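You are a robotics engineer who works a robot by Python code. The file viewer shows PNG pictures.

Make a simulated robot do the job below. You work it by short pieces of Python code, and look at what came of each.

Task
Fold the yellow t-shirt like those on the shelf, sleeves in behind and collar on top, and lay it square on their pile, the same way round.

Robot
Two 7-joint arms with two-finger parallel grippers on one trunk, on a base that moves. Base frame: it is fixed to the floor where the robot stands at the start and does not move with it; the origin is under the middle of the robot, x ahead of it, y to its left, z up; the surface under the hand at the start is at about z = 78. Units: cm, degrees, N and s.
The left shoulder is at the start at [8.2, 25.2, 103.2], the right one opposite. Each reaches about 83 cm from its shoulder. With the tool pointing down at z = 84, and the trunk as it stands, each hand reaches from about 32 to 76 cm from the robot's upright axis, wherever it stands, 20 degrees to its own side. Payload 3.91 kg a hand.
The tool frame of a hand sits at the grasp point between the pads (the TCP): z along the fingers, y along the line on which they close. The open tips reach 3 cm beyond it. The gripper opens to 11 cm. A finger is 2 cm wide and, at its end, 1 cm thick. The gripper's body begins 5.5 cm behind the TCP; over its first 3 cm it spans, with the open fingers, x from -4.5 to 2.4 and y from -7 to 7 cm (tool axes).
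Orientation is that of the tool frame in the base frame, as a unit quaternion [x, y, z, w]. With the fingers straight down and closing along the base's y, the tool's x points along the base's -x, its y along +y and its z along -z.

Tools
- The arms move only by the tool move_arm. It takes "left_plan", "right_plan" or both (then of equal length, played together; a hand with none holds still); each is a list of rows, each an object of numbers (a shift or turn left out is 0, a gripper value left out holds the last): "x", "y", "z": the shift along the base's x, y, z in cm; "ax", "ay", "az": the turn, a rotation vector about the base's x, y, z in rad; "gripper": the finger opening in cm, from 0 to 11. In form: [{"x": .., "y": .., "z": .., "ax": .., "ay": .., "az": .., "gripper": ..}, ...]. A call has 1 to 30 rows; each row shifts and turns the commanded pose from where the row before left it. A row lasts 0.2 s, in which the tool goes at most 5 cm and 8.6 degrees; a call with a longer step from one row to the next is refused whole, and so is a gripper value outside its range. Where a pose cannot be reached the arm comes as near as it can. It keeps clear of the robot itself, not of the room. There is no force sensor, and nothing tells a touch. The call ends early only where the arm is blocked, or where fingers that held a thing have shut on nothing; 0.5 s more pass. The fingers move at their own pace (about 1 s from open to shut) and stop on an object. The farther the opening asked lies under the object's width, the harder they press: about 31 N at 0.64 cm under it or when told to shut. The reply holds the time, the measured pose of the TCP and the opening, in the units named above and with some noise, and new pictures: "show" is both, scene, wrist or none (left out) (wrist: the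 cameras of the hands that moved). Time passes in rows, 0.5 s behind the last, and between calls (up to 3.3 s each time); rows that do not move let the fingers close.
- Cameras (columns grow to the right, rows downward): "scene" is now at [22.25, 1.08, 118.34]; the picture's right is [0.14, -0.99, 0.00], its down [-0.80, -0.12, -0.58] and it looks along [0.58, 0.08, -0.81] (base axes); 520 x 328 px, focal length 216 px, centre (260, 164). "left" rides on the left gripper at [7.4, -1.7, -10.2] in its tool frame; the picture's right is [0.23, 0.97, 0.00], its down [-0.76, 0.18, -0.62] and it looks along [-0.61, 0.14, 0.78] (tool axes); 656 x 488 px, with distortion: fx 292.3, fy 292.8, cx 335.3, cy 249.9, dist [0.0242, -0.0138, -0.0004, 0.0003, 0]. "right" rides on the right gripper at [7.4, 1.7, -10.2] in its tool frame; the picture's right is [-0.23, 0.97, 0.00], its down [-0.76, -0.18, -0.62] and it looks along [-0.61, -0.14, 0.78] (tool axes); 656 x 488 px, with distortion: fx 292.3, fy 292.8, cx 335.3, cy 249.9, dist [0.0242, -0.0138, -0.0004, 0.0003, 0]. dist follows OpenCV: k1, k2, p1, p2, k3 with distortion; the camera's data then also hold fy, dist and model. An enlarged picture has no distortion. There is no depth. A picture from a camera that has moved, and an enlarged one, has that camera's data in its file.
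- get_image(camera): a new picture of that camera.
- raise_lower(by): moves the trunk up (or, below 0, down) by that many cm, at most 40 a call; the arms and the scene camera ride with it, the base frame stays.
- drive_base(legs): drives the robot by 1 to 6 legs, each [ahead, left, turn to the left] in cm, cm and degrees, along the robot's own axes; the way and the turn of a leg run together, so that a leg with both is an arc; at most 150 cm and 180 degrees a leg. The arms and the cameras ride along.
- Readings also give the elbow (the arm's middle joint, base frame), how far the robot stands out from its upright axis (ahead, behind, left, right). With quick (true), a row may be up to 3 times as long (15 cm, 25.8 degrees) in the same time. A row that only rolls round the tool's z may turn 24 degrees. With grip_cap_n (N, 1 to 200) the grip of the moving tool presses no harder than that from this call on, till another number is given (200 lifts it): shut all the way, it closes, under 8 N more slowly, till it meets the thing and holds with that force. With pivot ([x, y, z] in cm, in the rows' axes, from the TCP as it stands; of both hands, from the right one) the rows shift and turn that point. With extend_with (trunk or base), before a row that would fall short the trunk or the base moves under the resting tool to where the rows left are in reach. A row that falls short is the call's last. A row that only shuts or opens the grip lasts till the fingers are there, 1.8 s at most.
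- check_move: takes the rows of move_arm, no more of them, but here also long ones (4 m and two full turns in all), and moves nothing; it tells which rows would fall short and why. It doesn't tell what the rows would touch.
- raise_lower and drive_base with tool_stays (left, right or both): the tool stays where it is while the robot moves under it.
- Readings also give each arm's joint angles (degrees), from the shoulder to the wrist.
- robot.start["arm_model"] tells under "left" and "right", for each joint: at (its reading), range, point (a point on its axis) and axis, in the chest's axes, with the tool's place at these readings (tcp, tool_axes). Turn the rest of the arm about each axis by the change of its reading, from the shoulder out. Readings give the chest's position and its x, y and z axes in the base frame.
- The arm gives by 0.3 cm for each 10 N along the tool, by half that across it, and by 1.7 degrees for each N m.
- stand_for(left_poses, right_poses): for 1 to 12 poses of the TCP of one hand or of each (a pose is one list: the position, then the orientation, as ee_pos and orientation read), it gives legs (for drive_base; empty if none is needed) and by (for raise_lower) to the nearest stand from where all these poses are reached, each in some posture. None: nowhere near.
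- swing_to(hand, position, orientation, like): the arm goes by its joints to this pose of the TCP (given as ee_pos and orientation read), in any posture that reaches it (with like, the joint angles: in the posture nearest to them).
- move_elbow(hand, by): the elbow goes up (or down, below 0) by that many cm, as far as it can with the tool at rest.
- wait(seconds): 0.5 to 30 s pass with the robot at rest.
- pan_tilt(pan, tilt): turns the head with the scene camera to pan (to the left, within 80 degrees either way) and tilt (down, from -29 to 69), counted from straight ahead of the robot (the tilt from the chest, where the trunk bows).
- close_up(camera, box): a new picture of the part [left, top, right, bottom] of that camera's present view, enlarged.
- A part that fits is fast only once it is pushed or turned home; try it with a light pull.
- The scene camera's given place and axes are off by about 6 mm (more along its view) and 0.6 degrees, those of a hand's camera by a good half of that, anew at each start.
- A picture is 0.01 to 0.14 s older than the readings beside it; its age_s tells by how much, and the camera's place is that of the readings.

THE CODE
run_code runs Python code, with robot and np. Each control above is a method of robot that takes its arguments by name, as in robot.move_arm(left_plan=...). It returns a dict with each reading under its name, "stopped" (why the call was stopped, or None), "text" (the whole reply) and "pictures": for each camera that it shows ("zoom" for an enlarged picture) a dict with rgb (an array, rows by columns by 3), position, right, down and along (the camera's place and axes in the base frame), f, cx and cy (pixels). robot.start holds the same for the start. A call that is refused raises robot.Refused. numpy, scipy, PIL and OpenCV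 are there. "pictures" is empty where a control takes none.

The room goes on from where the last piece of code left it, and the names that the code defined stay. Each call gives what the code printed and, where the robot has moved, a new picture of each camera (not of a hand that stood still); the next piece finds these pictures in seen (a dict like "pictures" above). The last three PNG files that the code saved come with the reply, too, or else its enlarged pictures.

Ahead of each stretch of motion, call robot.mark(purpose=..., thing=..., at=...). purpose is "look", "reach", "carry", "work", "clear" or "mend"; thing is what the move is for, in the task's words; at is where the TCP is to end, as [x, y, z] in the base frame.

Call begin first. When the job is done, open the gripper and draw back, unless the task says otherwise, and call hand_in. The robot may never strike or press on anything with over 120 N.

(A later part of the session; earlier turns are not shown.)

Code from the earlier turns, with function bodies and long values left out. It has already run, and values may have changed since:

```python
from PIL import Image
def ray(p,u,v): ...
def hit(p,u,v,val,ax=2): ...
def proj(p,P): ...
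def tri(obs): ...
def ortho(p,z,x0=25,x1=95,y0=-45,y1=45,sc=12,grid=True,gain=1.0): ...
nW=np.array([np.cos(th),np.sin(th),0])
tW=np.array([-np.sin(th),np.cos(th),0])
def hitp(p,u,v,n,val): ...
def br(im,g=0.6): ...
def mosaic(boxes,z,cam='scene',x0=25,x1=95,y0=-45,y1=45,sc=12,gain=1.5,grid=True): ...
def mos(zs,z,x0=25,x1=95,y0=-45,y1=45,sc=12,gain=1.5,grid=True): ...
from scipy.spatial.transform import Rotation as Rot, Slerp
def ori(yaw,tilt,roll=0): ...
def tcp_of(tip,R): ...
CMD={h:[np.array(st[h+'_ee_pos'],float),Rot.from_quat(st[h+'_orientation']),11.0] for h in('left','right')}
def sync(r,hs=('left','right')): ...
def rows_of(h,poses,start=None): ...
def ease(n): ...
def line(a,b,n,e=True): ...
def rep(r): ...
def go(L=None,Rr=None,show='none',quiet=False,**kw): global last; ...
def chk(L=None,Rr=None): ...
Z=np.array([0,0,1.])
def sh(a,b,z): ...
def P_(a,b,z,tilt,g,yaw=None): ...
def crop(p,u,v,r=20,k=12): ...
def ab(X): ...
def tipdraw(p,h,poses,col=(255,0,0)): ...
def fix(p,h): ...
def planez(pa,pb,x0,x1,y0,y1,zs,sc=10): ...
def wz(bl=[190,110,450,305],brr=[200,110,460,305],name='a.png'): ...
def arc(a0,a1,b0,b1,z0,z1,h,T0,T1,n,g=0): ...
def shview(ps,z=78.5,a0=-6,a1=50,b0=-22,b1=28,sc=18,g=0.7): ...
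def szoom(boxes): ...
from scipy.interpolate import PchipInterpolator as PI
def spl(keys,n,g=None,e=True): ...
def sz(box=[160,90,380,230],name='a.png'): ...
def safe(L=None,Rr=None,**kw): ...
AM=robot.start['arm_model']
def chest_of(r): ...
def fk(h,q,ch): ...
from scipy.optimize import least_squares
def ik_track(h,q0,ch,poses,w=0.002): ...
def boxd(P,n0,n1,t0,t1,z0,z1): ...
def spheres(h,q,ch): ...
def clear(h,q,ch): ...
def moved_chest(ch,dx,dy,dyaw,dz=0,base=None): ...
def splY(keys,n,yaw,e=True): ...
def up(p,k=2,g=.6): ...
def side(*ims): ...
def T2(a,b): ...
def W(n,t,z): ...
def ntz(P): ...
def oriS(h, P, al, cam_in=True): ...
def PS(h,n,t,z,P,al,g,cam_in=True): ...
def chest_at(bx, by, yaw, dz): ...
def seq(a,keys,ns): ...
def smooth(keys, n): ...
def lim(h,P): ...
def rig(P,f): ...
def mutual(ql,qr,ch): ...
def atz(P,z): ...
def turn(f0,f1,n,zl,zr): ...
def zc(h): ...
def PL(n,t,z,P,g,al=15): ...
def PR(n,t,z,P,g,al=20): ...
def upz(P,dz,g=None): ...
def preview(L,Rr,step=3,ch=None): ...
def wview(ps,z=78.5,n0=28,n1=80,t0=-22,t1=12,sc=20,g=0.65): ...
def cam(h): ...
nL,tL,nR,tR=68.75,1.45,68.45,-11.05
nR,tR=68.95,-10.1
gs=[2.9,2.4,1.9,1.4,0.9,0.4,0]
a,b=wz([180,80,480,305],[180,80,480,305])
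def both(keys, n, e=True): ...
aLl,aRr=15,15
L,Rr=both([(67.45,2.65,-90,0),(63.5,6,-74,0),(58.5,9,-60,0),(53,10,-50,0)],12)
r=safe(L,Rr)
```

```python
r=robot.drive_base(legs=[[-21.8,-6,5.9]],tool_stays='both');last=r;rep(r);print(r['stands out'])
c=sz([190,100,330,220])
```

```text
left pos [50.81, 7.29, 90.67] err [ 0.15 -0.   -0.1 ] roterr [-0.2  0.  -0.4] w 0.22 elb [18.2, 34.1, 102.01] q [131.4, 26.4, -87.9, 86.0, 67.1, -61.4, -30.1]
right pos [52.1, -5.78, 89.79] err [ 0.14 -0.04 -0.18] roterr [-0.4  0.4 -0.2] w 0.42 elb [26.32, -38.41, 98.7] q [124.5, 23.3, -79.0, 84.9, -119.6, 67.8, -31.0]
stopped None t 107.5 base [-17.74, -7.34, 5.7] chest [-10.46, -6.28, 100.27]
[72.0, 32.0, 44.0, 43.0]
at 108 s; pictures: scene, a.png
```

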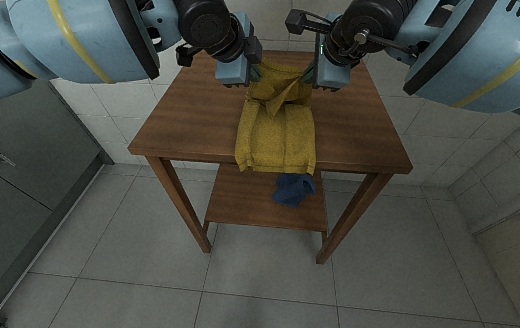

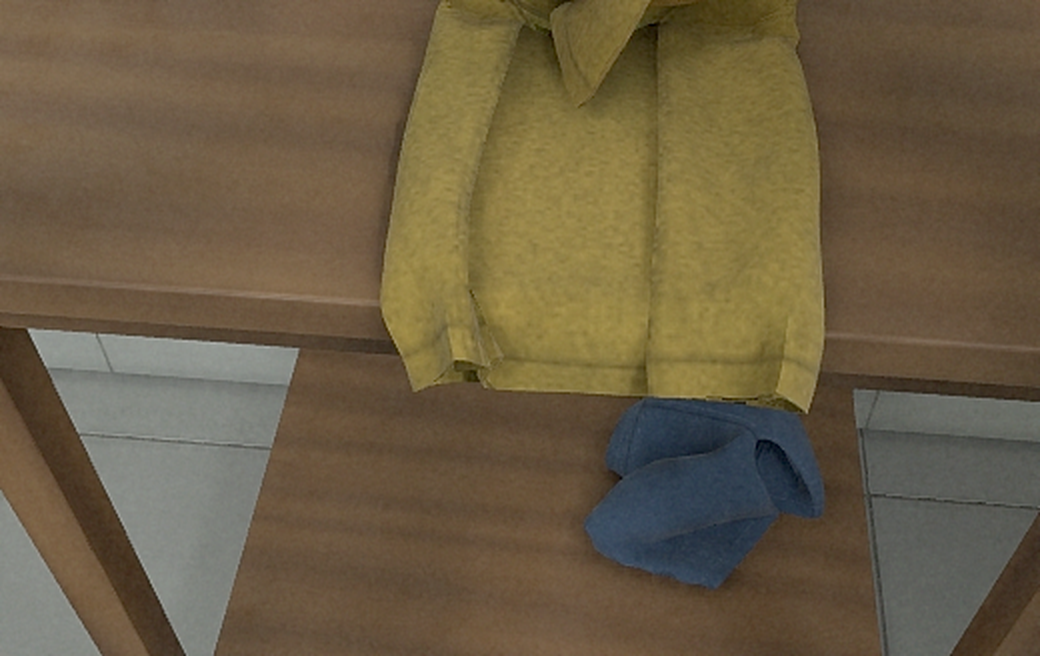

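```python
def resync():
    for h in('left','right'):
        CMD[h][0]=np.array(last[h+'_ee_pos'],float);CMD[h][1]=Rot.from_quat(last[h+'_orientation'])
resync()
L,Rr=both([(53,10,-50,0),(48.5,8.8,-38,0),(44,6.3,-27,0),(41,3.6,-18,0)],11)
print(lim('left',L),lim('right',Rr));preview(L,Rr,3)
r=safe(L,Rr)
c=sz([195,70,355,190])
```

```text
(np.float64(2.13), np.float64(4.03)) (np.float64(2.13), np.float64(4.03))
0 [131.  28. -88.  90.  64. -61. -27.] 0.0 15.7 shelf 7 | [ 124.   25.  -79.   89. -122.   67.  -28.] 0.0 16.4 shelf 7 | 4.2
3 [128.  33. -90. 106.  45. -62. -13.] 0.0 21.0 shelf 7 | [ 120.   30.  -81.  105. -139.   68.  -16.] 0.0 21.5 shelf 7 | 4.2
6 [121.  36. -93. 121.  20. -69.   0.] 0.0 28.8 shelf 7 | [ 113.   33.  -85.  119. -163.   72.   -5.] 0.0 29.2 shelf 7 | 4.2
9 [115.  37. -96. 126.   3. -73.   5.] 0.0 33.9 shelf 7 | [ 162.    2. -146.  123. -163.   68.   63.] 2.0 33.8 shelf 7 | 3.3
10 [114.  37. -97. 126.  -0. -74.   6.] 0.0 34.7 shelf 7 | [ 161.    1. -146.  124. -163.   71.   63.] 2.3 34.2 shelf 0 | 3.0
NOT MOVED right hand would fall short: row 8, 9, 10, 11 (row 8: joint 5 at its end (1 is at the shoulder); short by 0.5 cm and 1.0 degrees; another posture of the arm reaches the last pose; with extend_with the robot looks for a place from which the rows are in reach)
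at 108 s; pictures: scene, a.png
```

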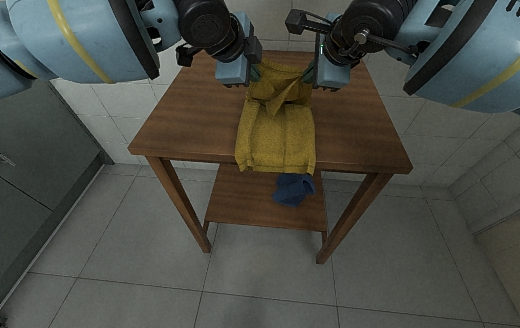

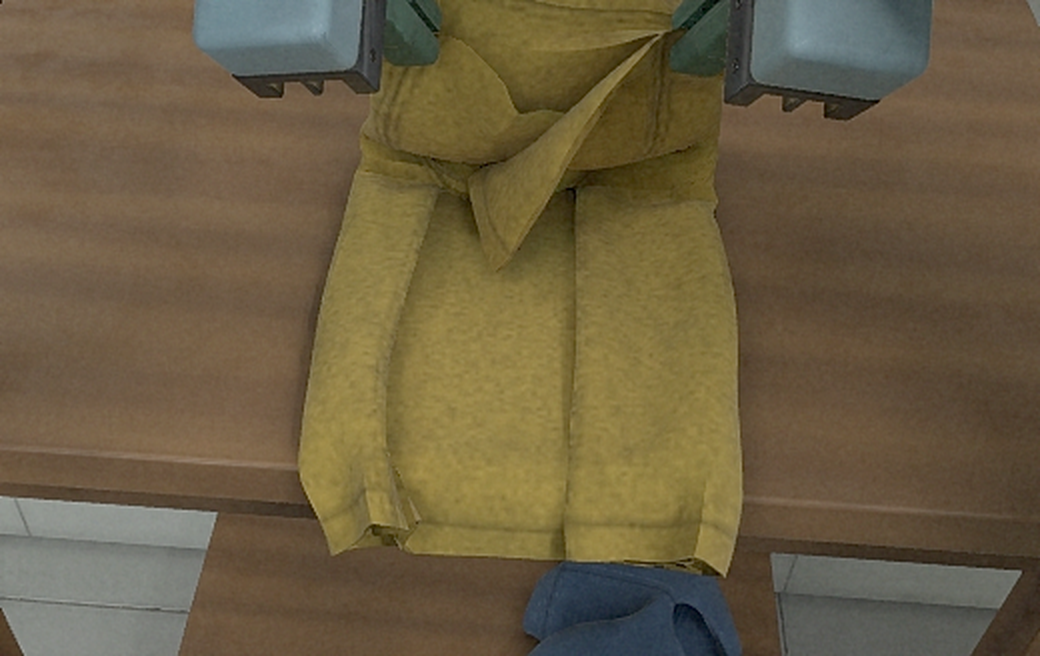

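```python
def ik_elbow(h,q0,ch,pose,ez):
    lo,hi=np.array(AM[h]['range']).T;P,Q,_=pose
    def f(x):
        p,R,pts=fk(h,x,ch);return np.r_[p-P,np.degrees((R*Q.inv()).as_rotvec())*.5,.1*(pts[3][2]-ez)]
    s_=least_squares(f,np.clip(q0,lo+1.01,hi-1.01),bounds=(lo+1,hi-1));return s_.x,np.linalg.norm(s_.fun[:6])
ch=chest_of(last)
path=Rr+[PR(39,tR,80,-12,0,15),PR(33,-11.3,77,0,0,15),PR(37,-11.3,77,0,0,15),PR(37,-11.3,77,15,0,15),PR(37,-11.3,95,10,0,15)]
for ez in(90,84,78):
    q,e=ik_elbow('right',last['right_joint angles'],ch,CMD['right'],ez);print(ez,q.round(0),round(e,2),ntz(fk('right',q,ch)[2][3]))
    Q=ik_track('right',q,ch,path)
    for q,e in Q[10:]: print('    ',q.round(0),round(e,2),ntz(fk('right',q,ch)[2][3]))
```

```text
90 [ 107.   15.  -51.   85. -137.   83.  -44.] 0.0 [ 22.1  -36.98  90.  ]
     [ 161.    1. -146.  124. -163.   71.   63.] 2.31 [ 19.49 -29.1  115.87]
     [ 157.   -4. -146.  126. -163.   84.   66.] 3.48 [ 20.4  -26.31 113.69]
     [ 145.  -12. -146.  130. -163.  111.   68.] 5.96 [ 21.9  -21.96 107.28]
     [ 147.  -10. -146.  124. -163.  104.   66.] 6.83 [ 21.97 -23.19 108.14]
     [ 143.  -14. -146.  119. -163.  114.   64.] 10.2 [ 21.94 -20.88 105.8 ]
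     [ 169.   -9. -146.  134. -163.  104.   70.] 3.89 [ 16.28 -23.74 119.43]
84 [  95.    1.  -27.   85. -158.   95.  -61.] 0.0 [ 20.42 -29.41  84.  ]
     [ 161.    1. -146.  124. -163.   71.   63.] 2.31 [ 19.49 -29.1  115.87]
     [ 157.   -4. -146.  126. -163.   84.   66.] 3.48 [ 20.4  -26.31 113.69]
     [ 145.  -12. -146.  130. -163.  111.   68.] 5.96 [ 21.9  -21.96 107.28]
     [ 147.  -10. -146.  124. -163.  104.   66.] 6.83 [ 21.97 -23.19 108.14]
     [ 143.  -14. -146.  119. -163.  114.   64.] 10.2 [ 21.94 -20.88 105.8 ]
     [ 169.   -9. -146.  134. -163.  104.   70.] 3.89 [ 16.28 -23.74 119.43]
78 [  93.   -3.  -22.   85. -163.   96.  -65.] 0.05 [ 19.85 -27.39  83.18]
     [ 161.    1. -146.  124. -163.   71.   63.] 2.31 [ 19.49 -29.1  115.87]
     [ 157.   -4. -146.  126. -163.   84.   66.] 3.48 [ 20.4  -26.31 113.69]
     [ 145.  -12. -146.  130. -163.  111.   68.] 5.96 [ 21.9  -21.96 107.28]
     [ 147.  -10. -146.  124. -163.  104.   66.] 6.83 [ 21.97 -23.19 108.14]
     [ 143.  -14. -146.  119. -163.  114.   64.] 10.2 [ 21.94 -20.88 105.8 ]
     [ 169.   -9. -146.  134. -163.  104.   70.] 3.89 [ 16.28 -23.74 119.43]
at 108 s; pictures: none, as the robot has not moved
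```

```python
for al in(15,25,32):
  for Pe in(-45,-40,-35,-30,-25):
    K=[PR(53,tR,87.75,-50,0,15),PR(46,tR,85.5,(Pe-50)/2,0,(15+al)/2),PR(39,tR,80,Pe,0,al),PR(33,tR,79,Pe,0,al)]
    Q=ik_track('right',last['right_joint angles'],ch,K)
    t=robot.check_move(right_plan=rows_of('right',K))['text']
    print(al,Pe,Q[2][0].round(0),round(Q[2][1],2),Q[3][0].round(0),round(Q[3][1],2),t[:60])
```

```text
15 -45 [ 114.   34.  -84.  121. -143.   76.   -6.] 0.04 [ 111.   34.  -86.  132. -147.   84.    1.] 0.02 every row is in reach
15 -40 [ 112.   34.  -85.  123. -150.   77.   -4.] 0.05 [ 109.   34.  -87.  134. -155.   85.    2.] 0.02 every row is in reach
15 -35 [ 110.   34.  -86.  125. -158.   77.   -3.] 0.05 [ 108.   34.  -90.  135. -163.   86.    3.] 0.05 every row is in reach
15 -30 [ 120.   34.  -99.  126. -163.   75.    8.] 0.4 [ 137.   26. -120.  136. -163.   81.   32.] 0.59 every row is in reach
15 -25 [ 144.   23. -126.  126. -163.   72.   34.] 1.53 [ 159.    2. -144.  136. -163.   78.   66.] 0.82 right hand would fall short: row 3, 4 (row 3: joint 5 at its
25 -45 [ 109.   39.  -80.  122. -141.   63.  -12.] 0.04 [ 106.   41.  -81.  133. -147.   70.   -5.] 0.03 every row is in reach
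25 -40 [ 107.   40.  -81.  124. -149.   63.  -10.] 0.05 [ 104.   41.  -82.  135. -155.   71.   -5.] 0.03 every row is in reach
25 -35 [ 105.   40.  -81.  125. -157.   63.   -9.] 0.06 [ 100.   41.  -82.  136. -163.   71.   -5.] 0.17 every row is in reach
25 -30 [  99.   40.  -76.  126. -163.   63.  -13.] 0.5 [  92.   41.  -72.  136. -163.   71.  -15.] 2.19 right hand would fall short: row 3, 4 (row 3: joint 5 at its
25 -25 [  82.   36.  -58.  126. -163.   64.  -31.] 2.27 [  51.   21.  -30.  136. -163.   70.  -61.] 3.68 right hand would fall short: row 3, 4 (row 3: joint 5 at its
32 -45 [ 106.   43.  -78.  121. -138.   54.  -17.] 0.04 [ 102.   45.  -78.  133. -146.   60.  -10.] 0.03 every row is in reach
32 -40 [ 104.   43.  -78.  123. -146.   53.  -16.] 0.05 [  99.   46.  -78.  134. -154.   60.  -10.] 0.03 every row is in reach
32 -35 [ 101.   44.  -78.  124. -154.   52.  -14.] 0.06 [  96.   46.  -78.  135. -162.   59.   -9.] 0.03 every row is in reach
32 -30 [  99.   44.  -78.  125. -162.   52.  -13.] 0.07 [  74.   40.  -56.  136. -163.   62.  -30.] 0.65 every row is in reach
32 -25 [  77.   38.  -56.  126. -163.   54.  -33.] 0.48 [  49.   21.  -31.  136. -163.   64.  -62.] 0.86 every row is in reach
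at 108 s; pictures: scene
```

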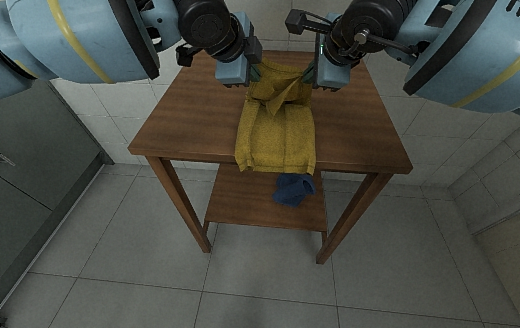

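```python
L,_=both([(53,10,-50,0),(48.5,8.8,-41,0),(44,6.3,-33,0),(41,3.6,-27,0)],11)
_,Rr=both([(53,10,-50,0),(48.5,8.8,-44,0),(44,6.3,-39,0),(41,3.6,-36,0)],11)
r=safe(L,Rr)
c=sz([195,70,355,190])
Image.fromarray(side(wview([cam('left')],78.6,n0=28,n1=60,t0=-20,t1=10,sc=22),wview([cam('right')],77.9,n0=28,n1=60,t0=-20,t1=10,sc=22))).save('o.png')
```

```text
left pos [37.95, 6.05, 83.41] err [-0.06  0.02 -0.06] roterr [-0.1 -0.1  0.1] w 0.22 elb [14.81, 39.3, 94.9] q [118.5, 37.0, -95.9, 125.4, 14.5, -72.0, 4.3]
right pos [39.54, -6.9, 83.06] err [-0.    0.08  0.01] roterr [-0.2 -0.2 -0. ] w 0.42 elb [23.91, -44.09, 92.7] q [113.2, 33.4, -85.6, 121.3, -153.6, 74.9, -4.5]
stopped None t 110.2 base [-17.75, -7.34, 5.7] chest [-10.48, -6.28, 100.26]
[(704, 660, 3), (704, 660, 3)]
at 111 s; pictures: scene, right, left, a.png, o.png
```

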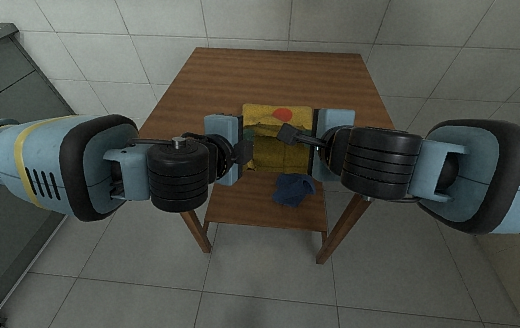

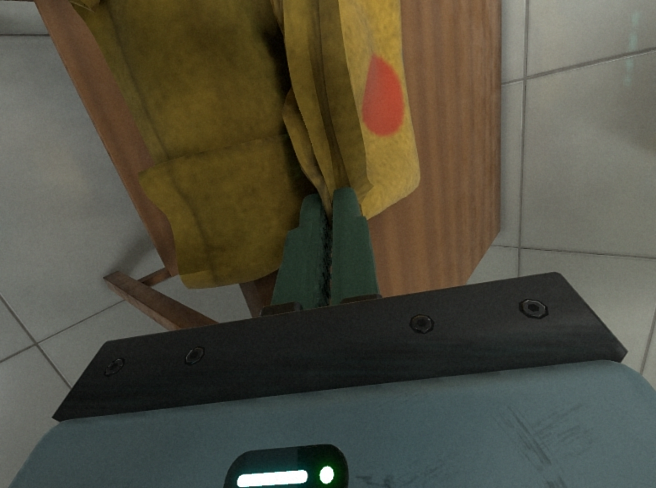

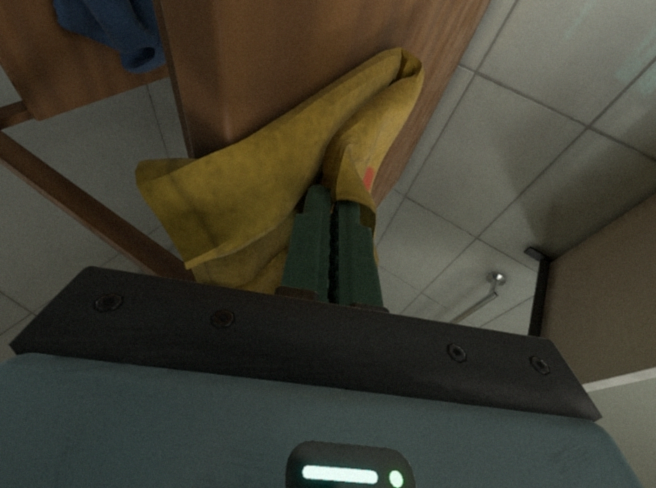

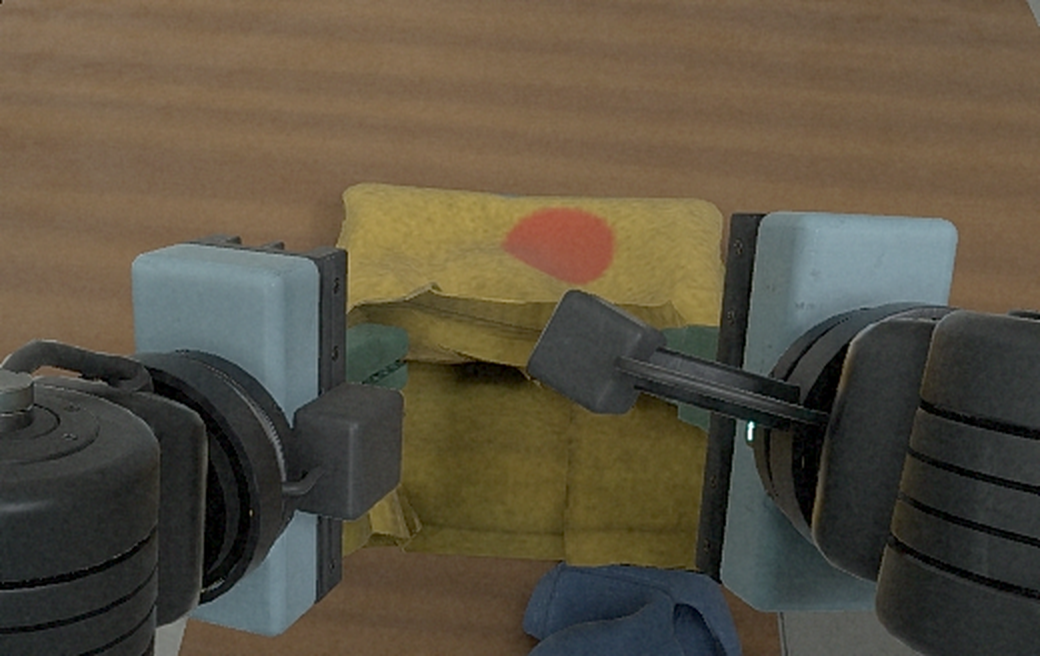

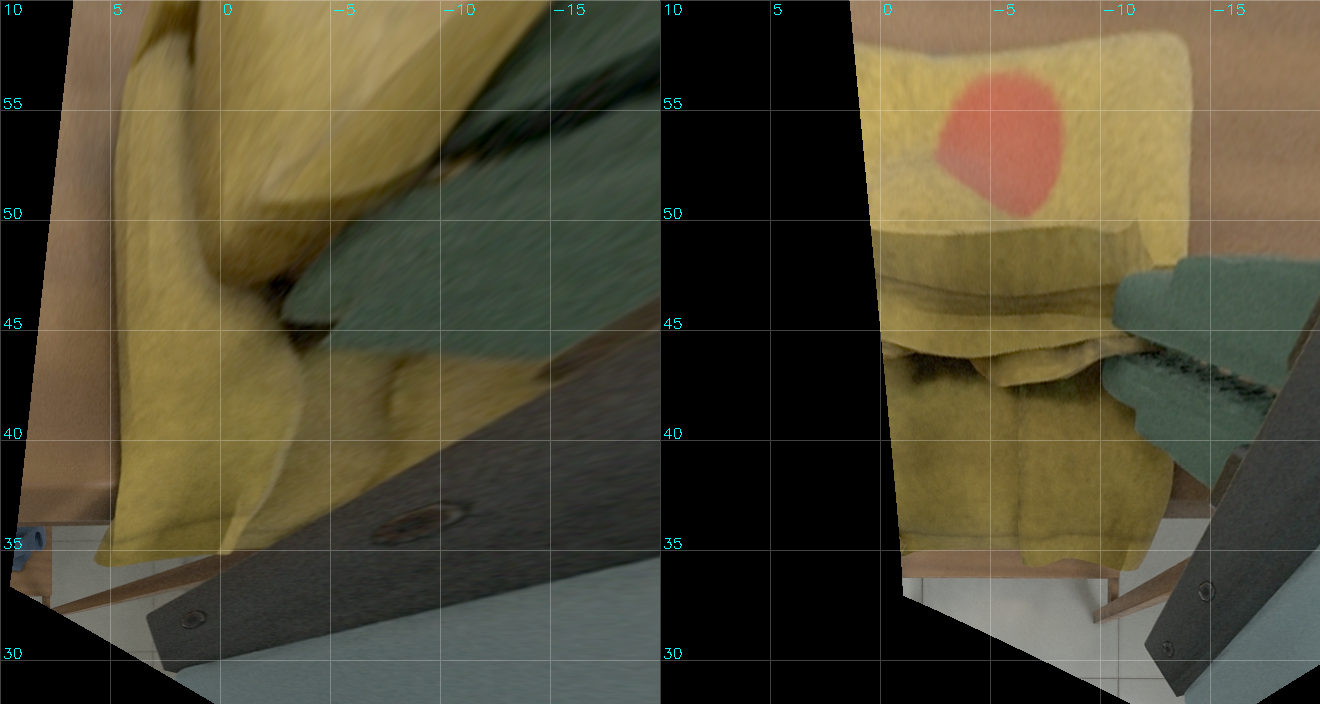

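```python
pl_,pr=cam('left'),cam('right')
def T3(*o):
    X,res=tri(list(o));return ntz(X),res
print('crease L',T3((pl_,412,56),(c,350/2,188/2)))
print('crease R',T3((pr,418,182),(c,716/2,205/2)))
print('print',T3((pr,383,97),(c,562/2,245/2)))
print('hem flap',T3((pr,138,175),(c,567/2,561/2)))
print('hem L',T3((pl_,187,266),(c,405/2,550/2)),ntz(hit(pl_,140,163,4.5,1) ))
print('table edge scene',ntz(hit(seen['scene'],200,158.5,78.0)),ntz(hit(seen['scene'],360,167,78.0)))
a,b=wz([110,20,470,290],[120,20,480,290])
```

```text
crease L (array([55.16,  4.41, 79.94]), array([0.07, 0.07]))
crease R (array([ 60.2 , -14.4 ,  76.64]), array([0.22, 0.22]))
print (array([53.03, -5.88, 78.41]), array([0.51, 0.51]))
hem flap (array([34.36, -6.79, 77.67]), array([0.23, 0.23]))
hem L (array([34.65, -0.63, 78.03]), array([0.49, 0.49])) [37.46  0.78 73.13]
table edge scene [36.42 11.88 78.  ] [ 37.12 -23.58  78.  ]
at 111 s; pictures: a.png
```

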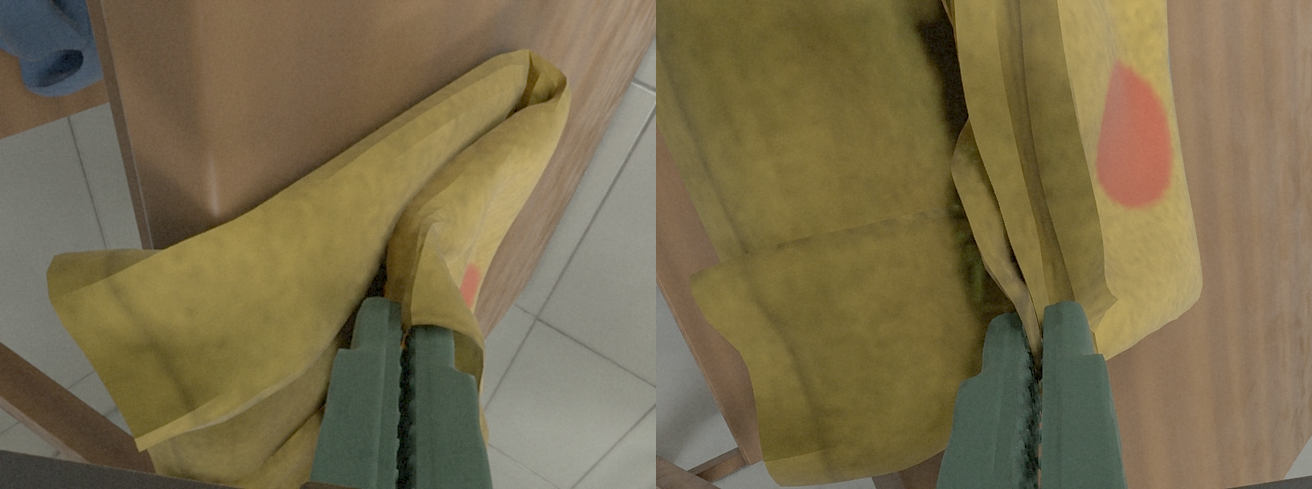

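```python
tL0,tR0=tL,tR
L=line(CMD['left'],PL(38.0,tL+.4,78.55+2.6,-22,0,15),5);Rr=line(CMD['right'],PR(38.0,tR-.1,77.75+2.7,-35,0,15),5)
r=safe(L,Rr)
c=sz([195,70,355,190],name='b.png')
pl_,pr=cam('left'),cam('right')
a,b=wz([110,20,470,290],[120,20,480,290])
```

```text
left pos [34.9, 6.07, 82.22] err [ 0.02 -0.05 -0.02] roterr [ 0.1 -0.3  0. ] w 0.22 elb [14.11, 39.69, 93.32] q [115.4, 37.8, -99.4, 131.1, 3.1, -77.3, 7.7]
right pos [36.52, -7.42, 82.12] err [-0.02 -0.04  0.01] roterr [-0.1  0.1  0.1] w 0.42 elb [23.49, -44.6, 91.91] q [111.9, 34.4, -87.5, 127.2, -157.6, 78.4, -0.9]
stopped None t 112.1 base [-17.75, -7.34, 5.7] chest [-10.47, -6.3, 100.25]
at 113 s; pictures: scene, right, left, b.png, a.png
```

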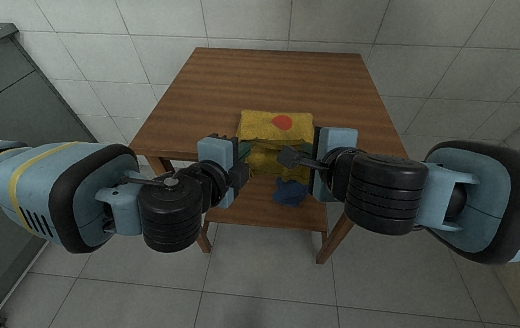

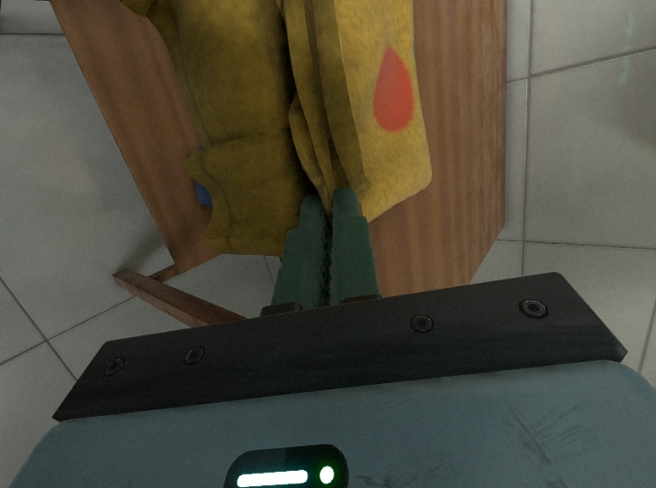

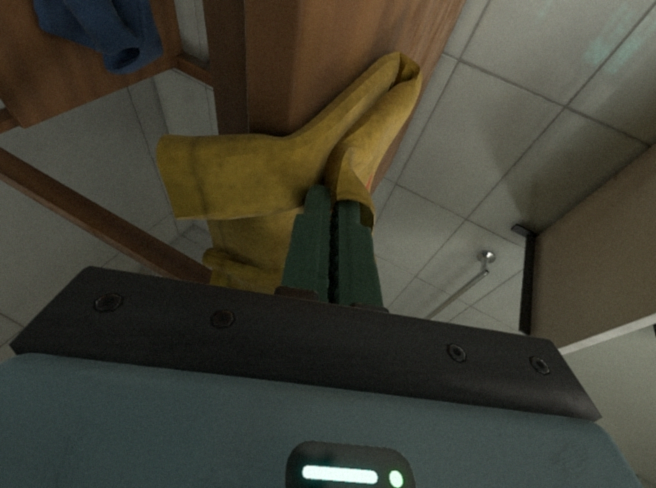

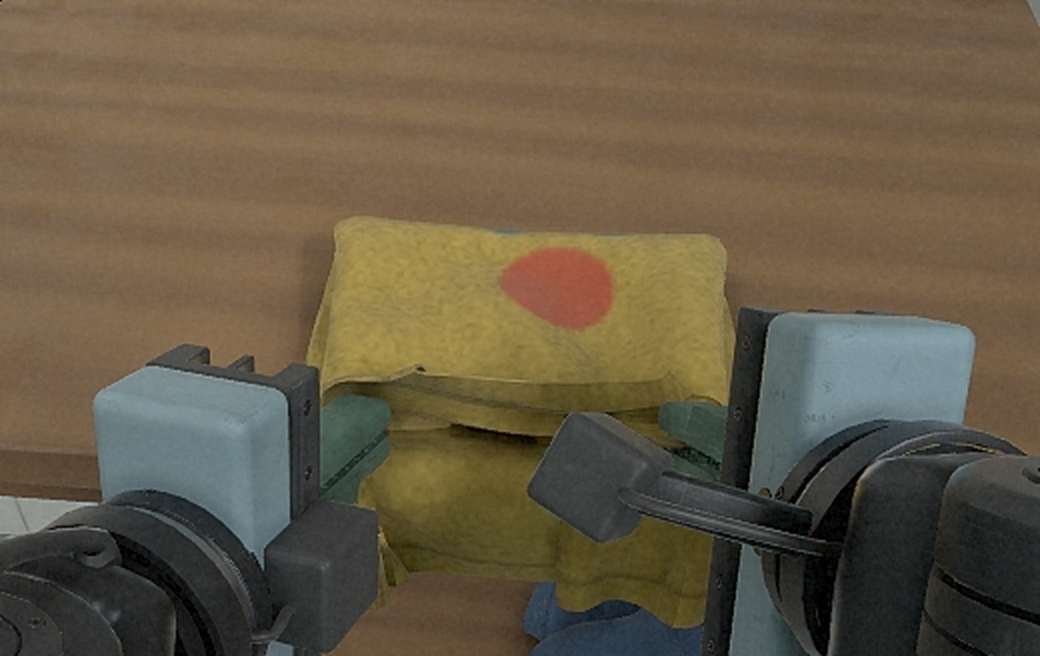

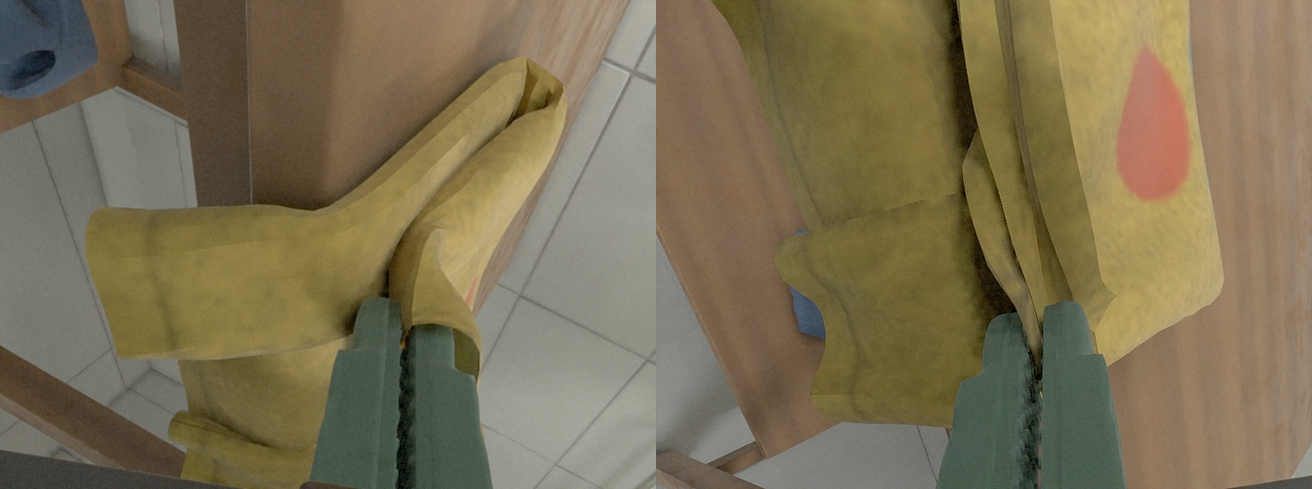

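```python
def ont(p,u,v,t): return ntz(hitp(p,u,v,tW,t))
for nm,(u,v),t in(('crease',(412,56),4.3),('crease low',(398,53),4.3),('bend',(286,135),4.4),('hem end',(160,138),4.3),('edge',(247,134),5.5),('edge top',(247,20),12)): print(nm,ont(pl_,u,v,t))
print('edge',ntz(hit(pl_,247,130,78.3)),ntz(hit(pl_,245,20,78.3)))
print('crease L',T3((pl_,412,58),(c,345/2,220/2)))
print('hem flap R',T3((pr,188,163),(c,563/2,610/2)))
print('hem corner R',T3((pr,208,245),(c,700/2,628/2)))
print('collar tip L',T3((pl_,376,222),(c,422/2,369/2)))
print('collar tip R',T3((pr,372,186),(c,668/2,372/2)))
```

```text
crease [53.85  4.3  80.1 ]
crease low [53.23  4.3  79.1 ]
bend [38.17  4.4  78.27]
hem end [34.61  4.3  74.72]
edge [35.72  5.5  77.94]
edge top [28.57 12.   83.11]
edge [35.24  6.07 78.3 ] [35.26  9.25 78.3 ]
crease L (array([52.42,  4.41, 80.18]), array([0.27, 0.27]))
hem flap R (array([34.82, -6.95, 73.75]), array([0.22, 0.22]))
hem corner R (array([ 35.05, -12.46,  72.24]), array([0.75, 0.75]))
collar tip L (array([39.9 , -0.39, 83.15]), array([0.78, 0.78]))
collar tip R (array([ 44.57, -11.14,  78.63]), array([0.05, 0.05]))
at 113 s; pictures: none, as the robot has not moved
```

```python
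tL,tR=tL0+.4,tR0-.1
L=[PL(37.9,tL,81.4,-20,1.0,15)]+line(PL(37.9,tL,81.4,-20,1.0,15),PL(31.5,tL,80.9,-8,1.3,15),9,e=False)
Rr=[PR(37.9,tR,80.7,-35,1.1,15)]+line(PR(37.9,tR,80.7,-35,1.1,15),PR(31.5,tR,80.1,-36,1.4,15),9,e=False)
robot.mark(purpose='clear',thing='yellow t-shirt: let go of the collar',at=[float(x) for x in L[-1][0]])
r=safe(L,Rr)
c=sz([215,95,335,190],name='b.png')
a,b=wz([150,20,510,290],[160,20,520,290])
```

```text
left pos [28.22, 5.47, 81.35] err [-0.01  0.01  0.05] roterr [-0.1 -0.2 -0.1] w 1.09 elb [13.39, 38.89, 88.81] q [107.0, 36.1, -108.0, 139.4, -24.7, -91.3, 8.5]
right pos [30.12, -8.05, 81.91] err [ 0.02 -0.02  0.11] roterr [-0. -0.  0.] w 1.4 elb [23.41, -44.29, 91.11] q [110.5, 33.8, -89.3, 138.2, -160.0, 88.9, 4.5]
stopped None t 115.8 base [-17.75, -7.34, 5.7] chest [-10.47, -6.3, 100.25]
at 116 s; pictures: scene, right, left, b.png, a.png
```

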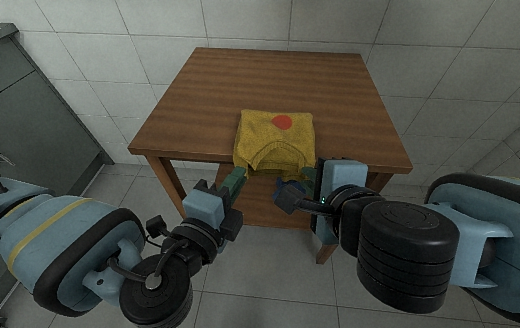

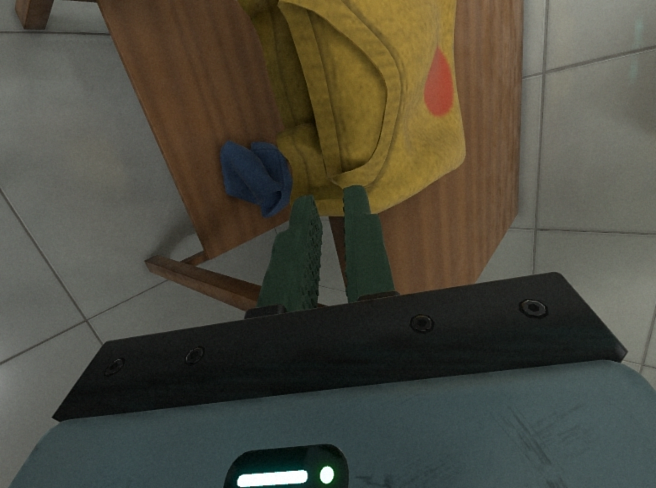

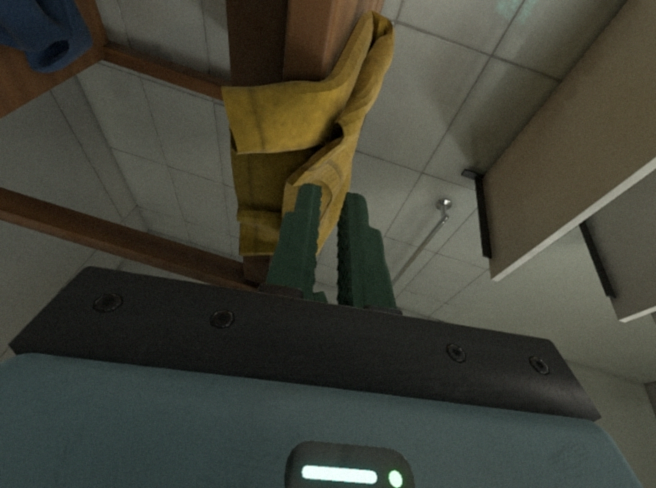

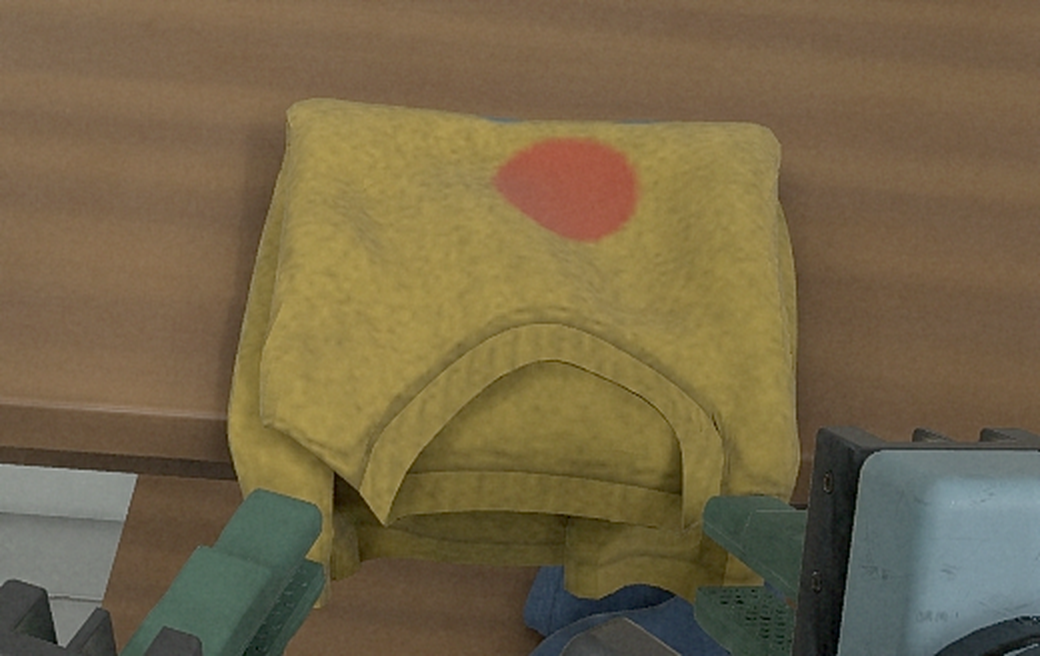

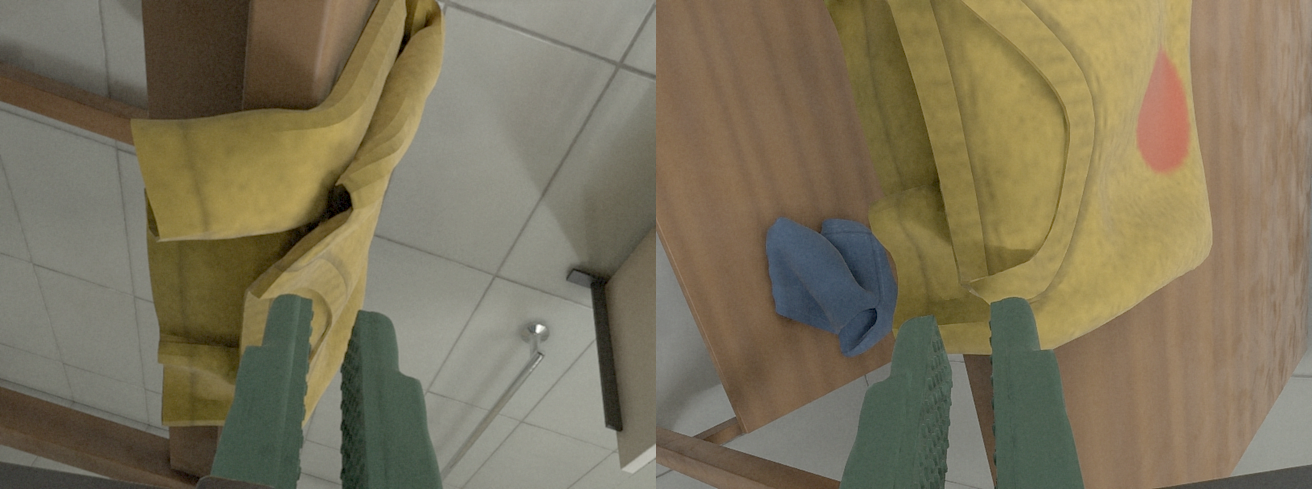

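```python
pl2=cam('left');pr2=cam('right');af=fix(a,'left');bf=fix(b,'right')
def edge_line(obs):
    # horizontal line along tW: solve n,z from pixel rays
    A=[];B=[]
    for p,u,v in obs:
        o,d=ray(p,u,v);o=np.array([o@nW,o[2]]);d=np.array([d@nW,d[2]]);nn=np.array([-d[1],d[0]]);nn/=np.linalg.norm(nn);A.append(nn);B.append(nn@o)
    X=np.linalg.lstsq(np.array(A),np.array(B),rcond=None)[0];return X.round(2),(np.array(A)@X-np.array(B)).round(2)
print('cam',ntz(pl_['position']),ntz(pl2['position']))
print('lower edge',edge_line([(pl_,247,100),(af,245,60)]))
print('top edge',edge_line([(pl_,292,100),(af,318,60)]))
print('hem corner L',T3((pl_,160,138),(af,132,120)),'flap corner',T3((pl_,175,217),(af,159,240)))
print('with scene: flap corner',T3((af,159,240),(c,330/2,600/2)))
print('collar tip L',T3((af,246,291),(c,388/2,524/2)),T3((bf,885-656,0),(c,388/2,524/2)))
print('collar tip R',T3((bf,968-656,288),(c,684/2,528/2)))
print('shoulder L',T3((af,338,186),(c,265/2,420/2)))
print('crease L',T3((af,430,5),(c,300/2,103/2)))
print('hem flap R',T3((bf,870-656,215),(c,567/2,596/2)))
print('hem side R',T3((bf,897-656,350),(c,765/2,585/2)))
for (u,v) in ((235,425),(798,470),(288,115),(780,150)): print(ntz(hit(c,u/2,v/2,78.8)))
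```

```text
cam [27.51 12.43 83.86] [20.67 12.53 81.01]
lower edge (array([38.17, 76.22]), array([-0., -0.]))
top edge (array([38.17, 78.39]), array([0., 0.]))
hem corner L (array([35.06,  3.96, 74.09]), array([0.17, 0.17])) flap corner (array([33.61,  1.33, 75.4 ]), array([0.23, 0.23]))
with scene: flap corner (array([33.6 ,  1.05, 74.89]), array([0.45, 0.45]))
collar tip L (array([34.69, -0.81, 77.59]), array([0.36, 0.36])) (array([35.19, -0.92, 76.48]), array([0.01, 0.01]))
collar tip R (array([ 36.15, -10.28,  76.25]), array([0.24, 0.24]))
shoulder L (array([36.48,  3.16, 79.85]), array([0.17, 0.17]))
crease L (array([51.55,  4.31, 80.92]), array([0.37, 0.37]))
hem flap R (array([34.88, -6.83, 73.51]), array([0.13, 0.13]))
hem side R (array([ 50.51, -18.15,  53.56]), array([0.3, 0.3]))
[36.96  4.18 78.8 ]
[ 36.67 -13.73  78.8 ]
[53.3   4.84 78.8 ]
[ 52.81 -14.24  78.8 ]
at 116 s; pictures: none, as the robot has not moved
```

```python
DZ={'left':0.0,'right':-0.65};DN={'left':0.0,'right':-0.2}
def SQ(h,n,t,z,P,g,al=15):
    # pose given by the tip of the lower pad
    R=oriS(h,P,al,False);p=np.radians(P);upv=-np.sin(p)*nW+np.cos(p)*Z
    return (tcp_of(W(n+DN[h],t,z+DZ[h])+upv*max(g,.5)/2,R),R,g)
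TT={'left':0.3,'right':-10.4}
keysS=[(32.5,70.7,30,8),(37,73.3,30,8),(36.9,75.8,30,7.5),(36.7,77.5,21,6),(37.1,78.35,2,3.5)]
ch=chest_of(last)
KL=[SQ('left',n,TT['left'],z,P,g) for n,z,P,g in keysS];KR=[SQ('right',n,TT['right'],z,P,g) for n,z,P,g in keysS]
Lpre=smooth([CMD['left'],SQ('left',30,1.5,75.5,10,4),KL[0]],10)
QL=ik_track('left',last['left_joint angles'],ch,Lpre+KL[1:])
for q,e in QL[::3]+QL[-4:]: print(q.round(0),round(e,2),ntz(fk('left',q,ch)[2][3]))
chk(Lpre+KL[1:])
ql=QL[9][0];q0=np.array(last['right_joint angles'])
def lowest(h,q):
    p,R,pts=fk(h,q,ch);return ntz(p+3*R.apply([0,0,1]))
for ez in(68,72,78):
    qs=ql.copy();qs[4]=-30;qs[5]=-80;qs[6]=0
    q1,e=ik_elbow('right',qs,ch,KR[0],ez);print('ez',ez,q1.round(0),round(e,2),ntz(fk('right',q1,ch)[2][3]))
    for s_ in np.linspace(0,1,9):
        q=q0+(q1-q0)*s_;print('    ',lowest('right',q).round(0),mutual(ql,q,ch))
    print('  then',[ (q.round(0),round(e,1)) for q,e in ik_track('right',q1,ch,KR[1:])][-1])
```

```text
[ 106.   36. -110.  139.  -29.  -92.    9.] 0.01 [17.05 37.1  88.13]
[ 101.   33. -117.  131.  -49.  -96.   11.] 0.01 [16.42 35.78 85.06]
[  96.   28. -123.  117.  -67.  -99.   16.] 0.01 [16.23 33.3  82.39]
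[  94.   24. -124.  105.  -74. -102.   20.] 0.0 [16.28 31.14 80.94]
[ 104.   29. -118.  116.  -58.  -92.   18.] 0.02 [18.17 33.62 86.19]
[  99.   25. -121.  104.  -70.  -97.   23.] 0.01 [17.59 31.61 83.3 ]
[ 101.   26. -120.  108.  -68.  -96.   20.] 0.01 [17.97 32.28 84.52]
[ 104.   29. -118.  116.  -58.  -92.   18.] 0.02 [18.17 33.62 86.19]
[ 108.   32. -112.  125.  -34.  -86.   15.] 0.04 [18.46 35.21 88.89]
every row is in reach
ez 68 [  42.   24.  -59.  104. -115.  -52.   24.] 0.0 [ -4.52 -41.72  68.  ]
     [ 32. -10.  80.] 12.2
     [28. -4. 76.] 7.4
     [25.  1. 74.] 3.9
     [22.  5. 75.] 2.0
     [22.  7. 77.] 1.3
     [23.  7. 79.] 1.2
     [26.  3. 80.] 1.6
     [29. -2. 78.] 3.3
     [ 30. -10.  74.] 7.0
  then (array([ 55.,  26., -56., 124., -45., -54., -24.]), np.float64(0.1))
ez 72 [ 62.  30. -84. 104. -97. -71.  18.] 0.0 [  4.18 -44.56  72.  ]
     [ 32. -10.  80.] 12.2
     [28. -4. 75.] 7.5
     [23.  1. 73.] 4.3
     [19.  5. 74.] 2.7
     [18.  7. 76.] 1.5
     [20.  6. 79.] 0.8
     [24.  3. 80.] 1.9
     [28. -2. 78.] 3.6
     [ 30. -10.  74.] 7.0
  then (array([ 74.,  33., -76., 124., -44., -67.,  -9.]), np.float64(0.1))
ez 78 [  86.   27. -114.  104.  -81.  -94.   18.] 0.0 [ 13.31 -42.97  78.  ]
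     [ 32. -10.  80.] 12.2
     [26. -4. 74.] 7.2
     [20.  2. 72.] 4.4
     [15.  6. 73.] 1.7
     [14.  7. 76.] -0.5
     [17.  7. 79.] -1.0
     [22.  4. 79.] 0.5
     [27. -2. 78.] 3.3
     [ 30. -10.  74.] 7.0
  then (array([  99.,   34., -102.,  124.,  -38.,  -81.,    8.]), np.float64(0.0))
at 116 s; pictures: scene
```

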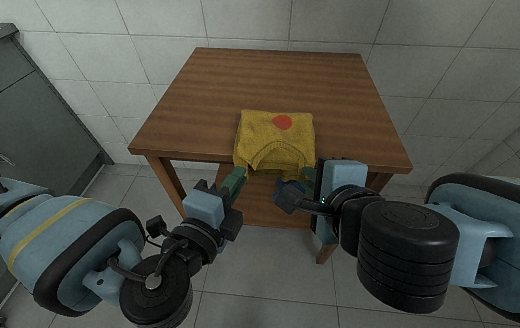

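```python
def spheres2(h,q,ch):
    p,R,pts=fk(h,q,ch);return spheres(h,q,ch)+[(p+R.apply([0,y,z]),1.3) for y in(-3,0,3) for z in(2,-1,-4)]
def mutual2(ql,qr,ch): return round(min(np.linalg.norm(a-b)-r1-r2 for a,r1 in spheres2('left',ql,ch) for b,r2 in spheres2('right',qr,ch)),1)
def tabclear(h,q,ch): return round(min(boxd(c_,33.5,92,-36,31,73.5,81)-r_ for c_,r_ in spheres2(h,q,ch)),1)
qln=np.array(last['left_joint angles'])
for (n,t,z,P,ez) in ((29,-22,71,25,70),(29,-28,71,25,70),(29,-34,71,25,70),(28,-28,71,25,76)):
    pose=SQ('right',n,t,z,P,4)
    q1,e=ik_elbow('right',np.array([62,30,-84,104,-97,-71,18.]),ch,pose,ez)
    qq=[q0+(q1-q0)*s_ for s_ in np.linspace(0,1,13)]
    print((n,t,z),q1.round(0),round(e,2),'left now',min(mutual2(qln,q,ch) for q in qq),'left low',min(mutual2(ql,q,ch) for q in qq),'table',min(tabclear('right',q,ch) for q in qq),[tuple(lowest('right',q).round(0)) for q in qq[::3]])
```

```text
(29, -22, 71) [  20.   30.  -32.  113. -131.  -38.   46.] 0.0 left now -2.3 left low -1.4 table 1.0 [(np.float64(32.0), np.float64(-10.0), np.float64(80.0)), (np.float64(26.0), np.float64(-0.0), np.float64(76.0)), (np.float64(25.0), np.float64(2.0), np.float64(78.0)), (np.float64(28.0), np.float64(-5.0), np.float64(78.0)), (np.float64(28.0), np.float64(-22.0), np.float64(72.0))]
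(29, -28, 71) [  11.   24.  -12.  113. -159.  -32.   77.] 0.0 left now -1.2 left low 0.7 table -1.3 [(np.float64(32.0), np.float64(-10.0), np.float64(80.0)), (np.float64(29.0), np.float64(-0.0), np.float64(79.0)), (np.float64(31.0), np.float64(-1.0), np.float64(81.0)), (np.float64(33.0), np.float64(-11.0), np.float64(79.0)), (np.float64(28.0), np.float64(-28.0), np.float64(72.0))]
(29, -34, 71) [   9.   27.   -4.  111. -163.  -34.   89.] 0.01 left now 0.1 left low 1.1 table -1.3 [(np.float64(32.0), np.float64(-10.0), np.float64(80.0)), (np.float64(31.0), np.float64(-1.0), np.float64(80.0)), (np.float64(34.0), np.float64(-4.0), np.float64(82.0)), (np.float64(35.0), np.float64(-17.0), np.float64(78.0)), (np.float64(28.0), np.float64(-34.0), np.float64(72.0))]
(28, -28, 71) [  27.   50.  -45.  114. -115.  -55.   43.] 0.0 left now 0.4 left low -0.5 table 1.0 [(np.float64(32.0), np.float64(-10.0), np.float64(80.0)), (np.float64(26.0), np.float64(-3.0), np.float64(74.0)), (np.float64(24.0), np.float64(-1.0), np.float64(75.0)), (np.float64(27.0), np.float64(-10.0), np.float64(76.0)), (np.float64(27.0), np.float64(-28.0), np.float64(72.0))]
at 116 s; pictures: none, as the robot has not moved
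```

```python
Lside=SQ('left',30.5,7,70.5,25,6)
Lpre=smooth([CMD['left'],SQ('left',29.5,4,75.5,8,4),Lside],8)
qlS=ik_track('left',last['left_joint angles'],ch,Lpre)[-1][0]
for t0_,z0_ in((-17,76),(-21,75)):
    Rs=PR(30,t0_,z0_,-38,4,15);Rpre=line(CMD['right'],Rs,8)
    qr0,e0=ik_track('right',q0,ch,Rpre)[-1]
    for (n,t,z,P,ez) in ((29,-14,70.5,28,73),(29,-18,70.5,28,73),(29,-18,70.5,28,78)):
        pose=SQ('right',n,t,z,P,4)
        q1,e=ik_elbow('right',np.array([62,30,-84,104,-97,-71,18.]),ch,pose,ez)
        qq=[qr0+(q1-qr0)*s_ for s_ in np.linspace(0,1,13)]
        print(t0_,qr0.round(0),round(e0,2),(n,t,z),q1.round(0),round(e,2),'left',min(mutual2(qlS,q,ch) for q in qq),'table',min(tabclear('right',q,ch) for q in qq),[[int(x) for x in lowest('right',q)] for q in qq[::3]])
    chk(Lpre,Rpre)
```

```text
-17 [ 117.   48. -103.  143. -163.   77.   10.] 0.67 (29, -14, 70.5) [ 60.  36. -87. 107. -98. -75.  20.] 0.0 left 3.6 table 0.9 [[30, -16, 76], [20, -5, 69], [16, 1, 73], [21, -1, 77], [27, -14, 71]]
-17 [ 117.   48. -103.  143. -163.   77.   10.] 0.67 (29, -18, 70.5) [  50.   41.  -74.  109. -105.  -67.   27.] 0.0 left 4.6 table 0.9 [[30, -16, 76], [22, -6, 69], [18, 0, 73], [23, -3, 76], [27, -18, 71]]
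-17 [ 117.   48. -103.  143. -163.   77.   10.] 0.67 (29, -18, 70.5) [  77.   40. -109.  109.  -90.  -89.   24.] 0.0 left 5.5 table 0.9 [[30, -16, 76], [19, -6, 68], [15, 0, 72], [21, -4, 76], [27, -18, 71]]
right hand would fall short: row 7 (row 7: joint 4, 5 at its end (1 is at the shoulder); short by 0.5 cm and 0.0 degrees; another posture of the arm reaches the last pose; with extend_with the robot looks for a place from which the rows are in reach)
-21 [  89.   57.  -76.  143. -163.   72.  -10.] 1.05 (29, -14, 70.5) [ 60.  36. -87. 107. -98. -75.  20.] 0.0 left 6.3 table 0.4 [[30, -21, 75], [23, -8, 70], [20, -1, 73], [23, -4, 76], [27, -14, 71]]
-21 [  89.   57.  -76.  143. -163.   72.  -10.] 1.05 (29, -18, 70.5) [  50.   41.  -74.  109. -105.  -67.   27.] 0.0 left 8.3 table 0.4 [[30, -21, 75], [24, -9, 70], [21, -4, 73], [24, -7, 75], [27, -18, 71]]
-21 [  89.   57.  -76.  143. -163.   72.  -10.] 1.05 (29, -18, 70.5) [  77.   40. -109.  109.  -90.  -89.   24.] 0.0 left 7.3 table 0.4 [[30, -21, 75], [22, -7, 70], [18, -2, 74], [23, -6, 76], [27, -18, 71]]
right hand would fall short: row 5, 6 (row 5: joint 4, 5 at its end (1 is at the shoulder); short by 0.6 cm and 0.0 degrees; the last pose is in reach with the trunk moved by 5.0 cm; with extend_with the robot looks for a place from which the rows are in reach)
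at 116 s; pictures: scene
```

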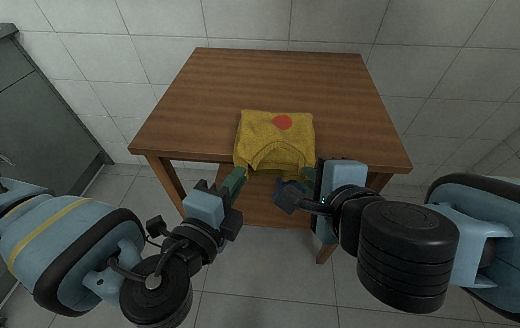

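```python
Lside=SQ('left',30.5,12,70.5,25,7)
Lpre=smooth([CMD['left'],SQ('left',29.5,6.5,75.5,8,4),Lside],9)
qlS,e=ik_track('left',last['left_joint angles'],ch,Lpre)[-1]
Rt=SQ('right',29,-15,70.5,28,1.4)
q1,e1=ik_elbow('right',np.array([62,30,-84,104,-97,-71,18.]),ch,Rt,75)
qq=[q0+(q1-q0)*s_ for s_ in np.linspace(0,1,17)]
mc=min(mutual2(qlS,q,ch) for q in qq)
print(qlS.round(0),e,q1.round(0),e1,'left',mc,'table',min(tabclear('right',q,ch) for q in qq),[[int(x) for x in lowest('right',q)] for q in qq[::2]],lim('left',Lpre))
if mc>3:
    robot.mark(purpose='reach',thing='yellow t-shirt: its open end, from below',at=[float(x) for x in KR[-1][0]])
    r=safe(Lpre,None)
    print(min(mutual2(np.array(last['left_joint angles']),q,chest_of(last)) for q in qq))
    try:
        r=robot.swing_to(hand='right',position=[float(x) for x in Rt[0]],orientation=[float(x) for x in Rt[1].as_quat()],like=[float(x) for x in q1]);last=r
        CMD['right'][0]=Rt[0].copy();CMD['right'][1]=Rt[1];rep(r)
    except robot.Refused as ex: print('refused',ex)
```

```text
[  95.   44. -128.  115.  -80.  -97.   28.] 0.005328874253208915 [ 70.  36. -99. 104. -93. -83.  23.] 1.2448867434218583e-10 left 4.8 table 1.1 [[31, -10, 80], [27, -4, 74], [22, 0, 71], [18, 3, 71], [16, 5, 74], [18, 4, 76], [22, 0, 76], [26, -6, 74], [28, -15, 70]] (np.float64(1.96), np.float64(4.84))
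left pos [24.97, 15.31, 72.47] err [-0.03 -0.02  0.02] roterr [-0.1 -0.2 -0.2] w 7.0 elb [5.21, 43.1, 83.22] q [89.8, 46.6, -120.4, 114.9, -83.3, -92.4, 27.8]
right pos [30.12, -8.04, 81.92] err [ 0.02 -0.01  0.12] roterr [-0. -0.  0.] w 1.4 elb [23.41, -44.29, 91.11] q [110.4, 33.8, -89.4, 138.2, -160.1, 88.8, 4.5]
stopped None t 118.2 base [-17.75, -7.34, 5.7] chest [-10.49, -6.3, 100.3]
4.9
refused it found no way there; nothing moved
at 118 s; pictures: scene, left
```

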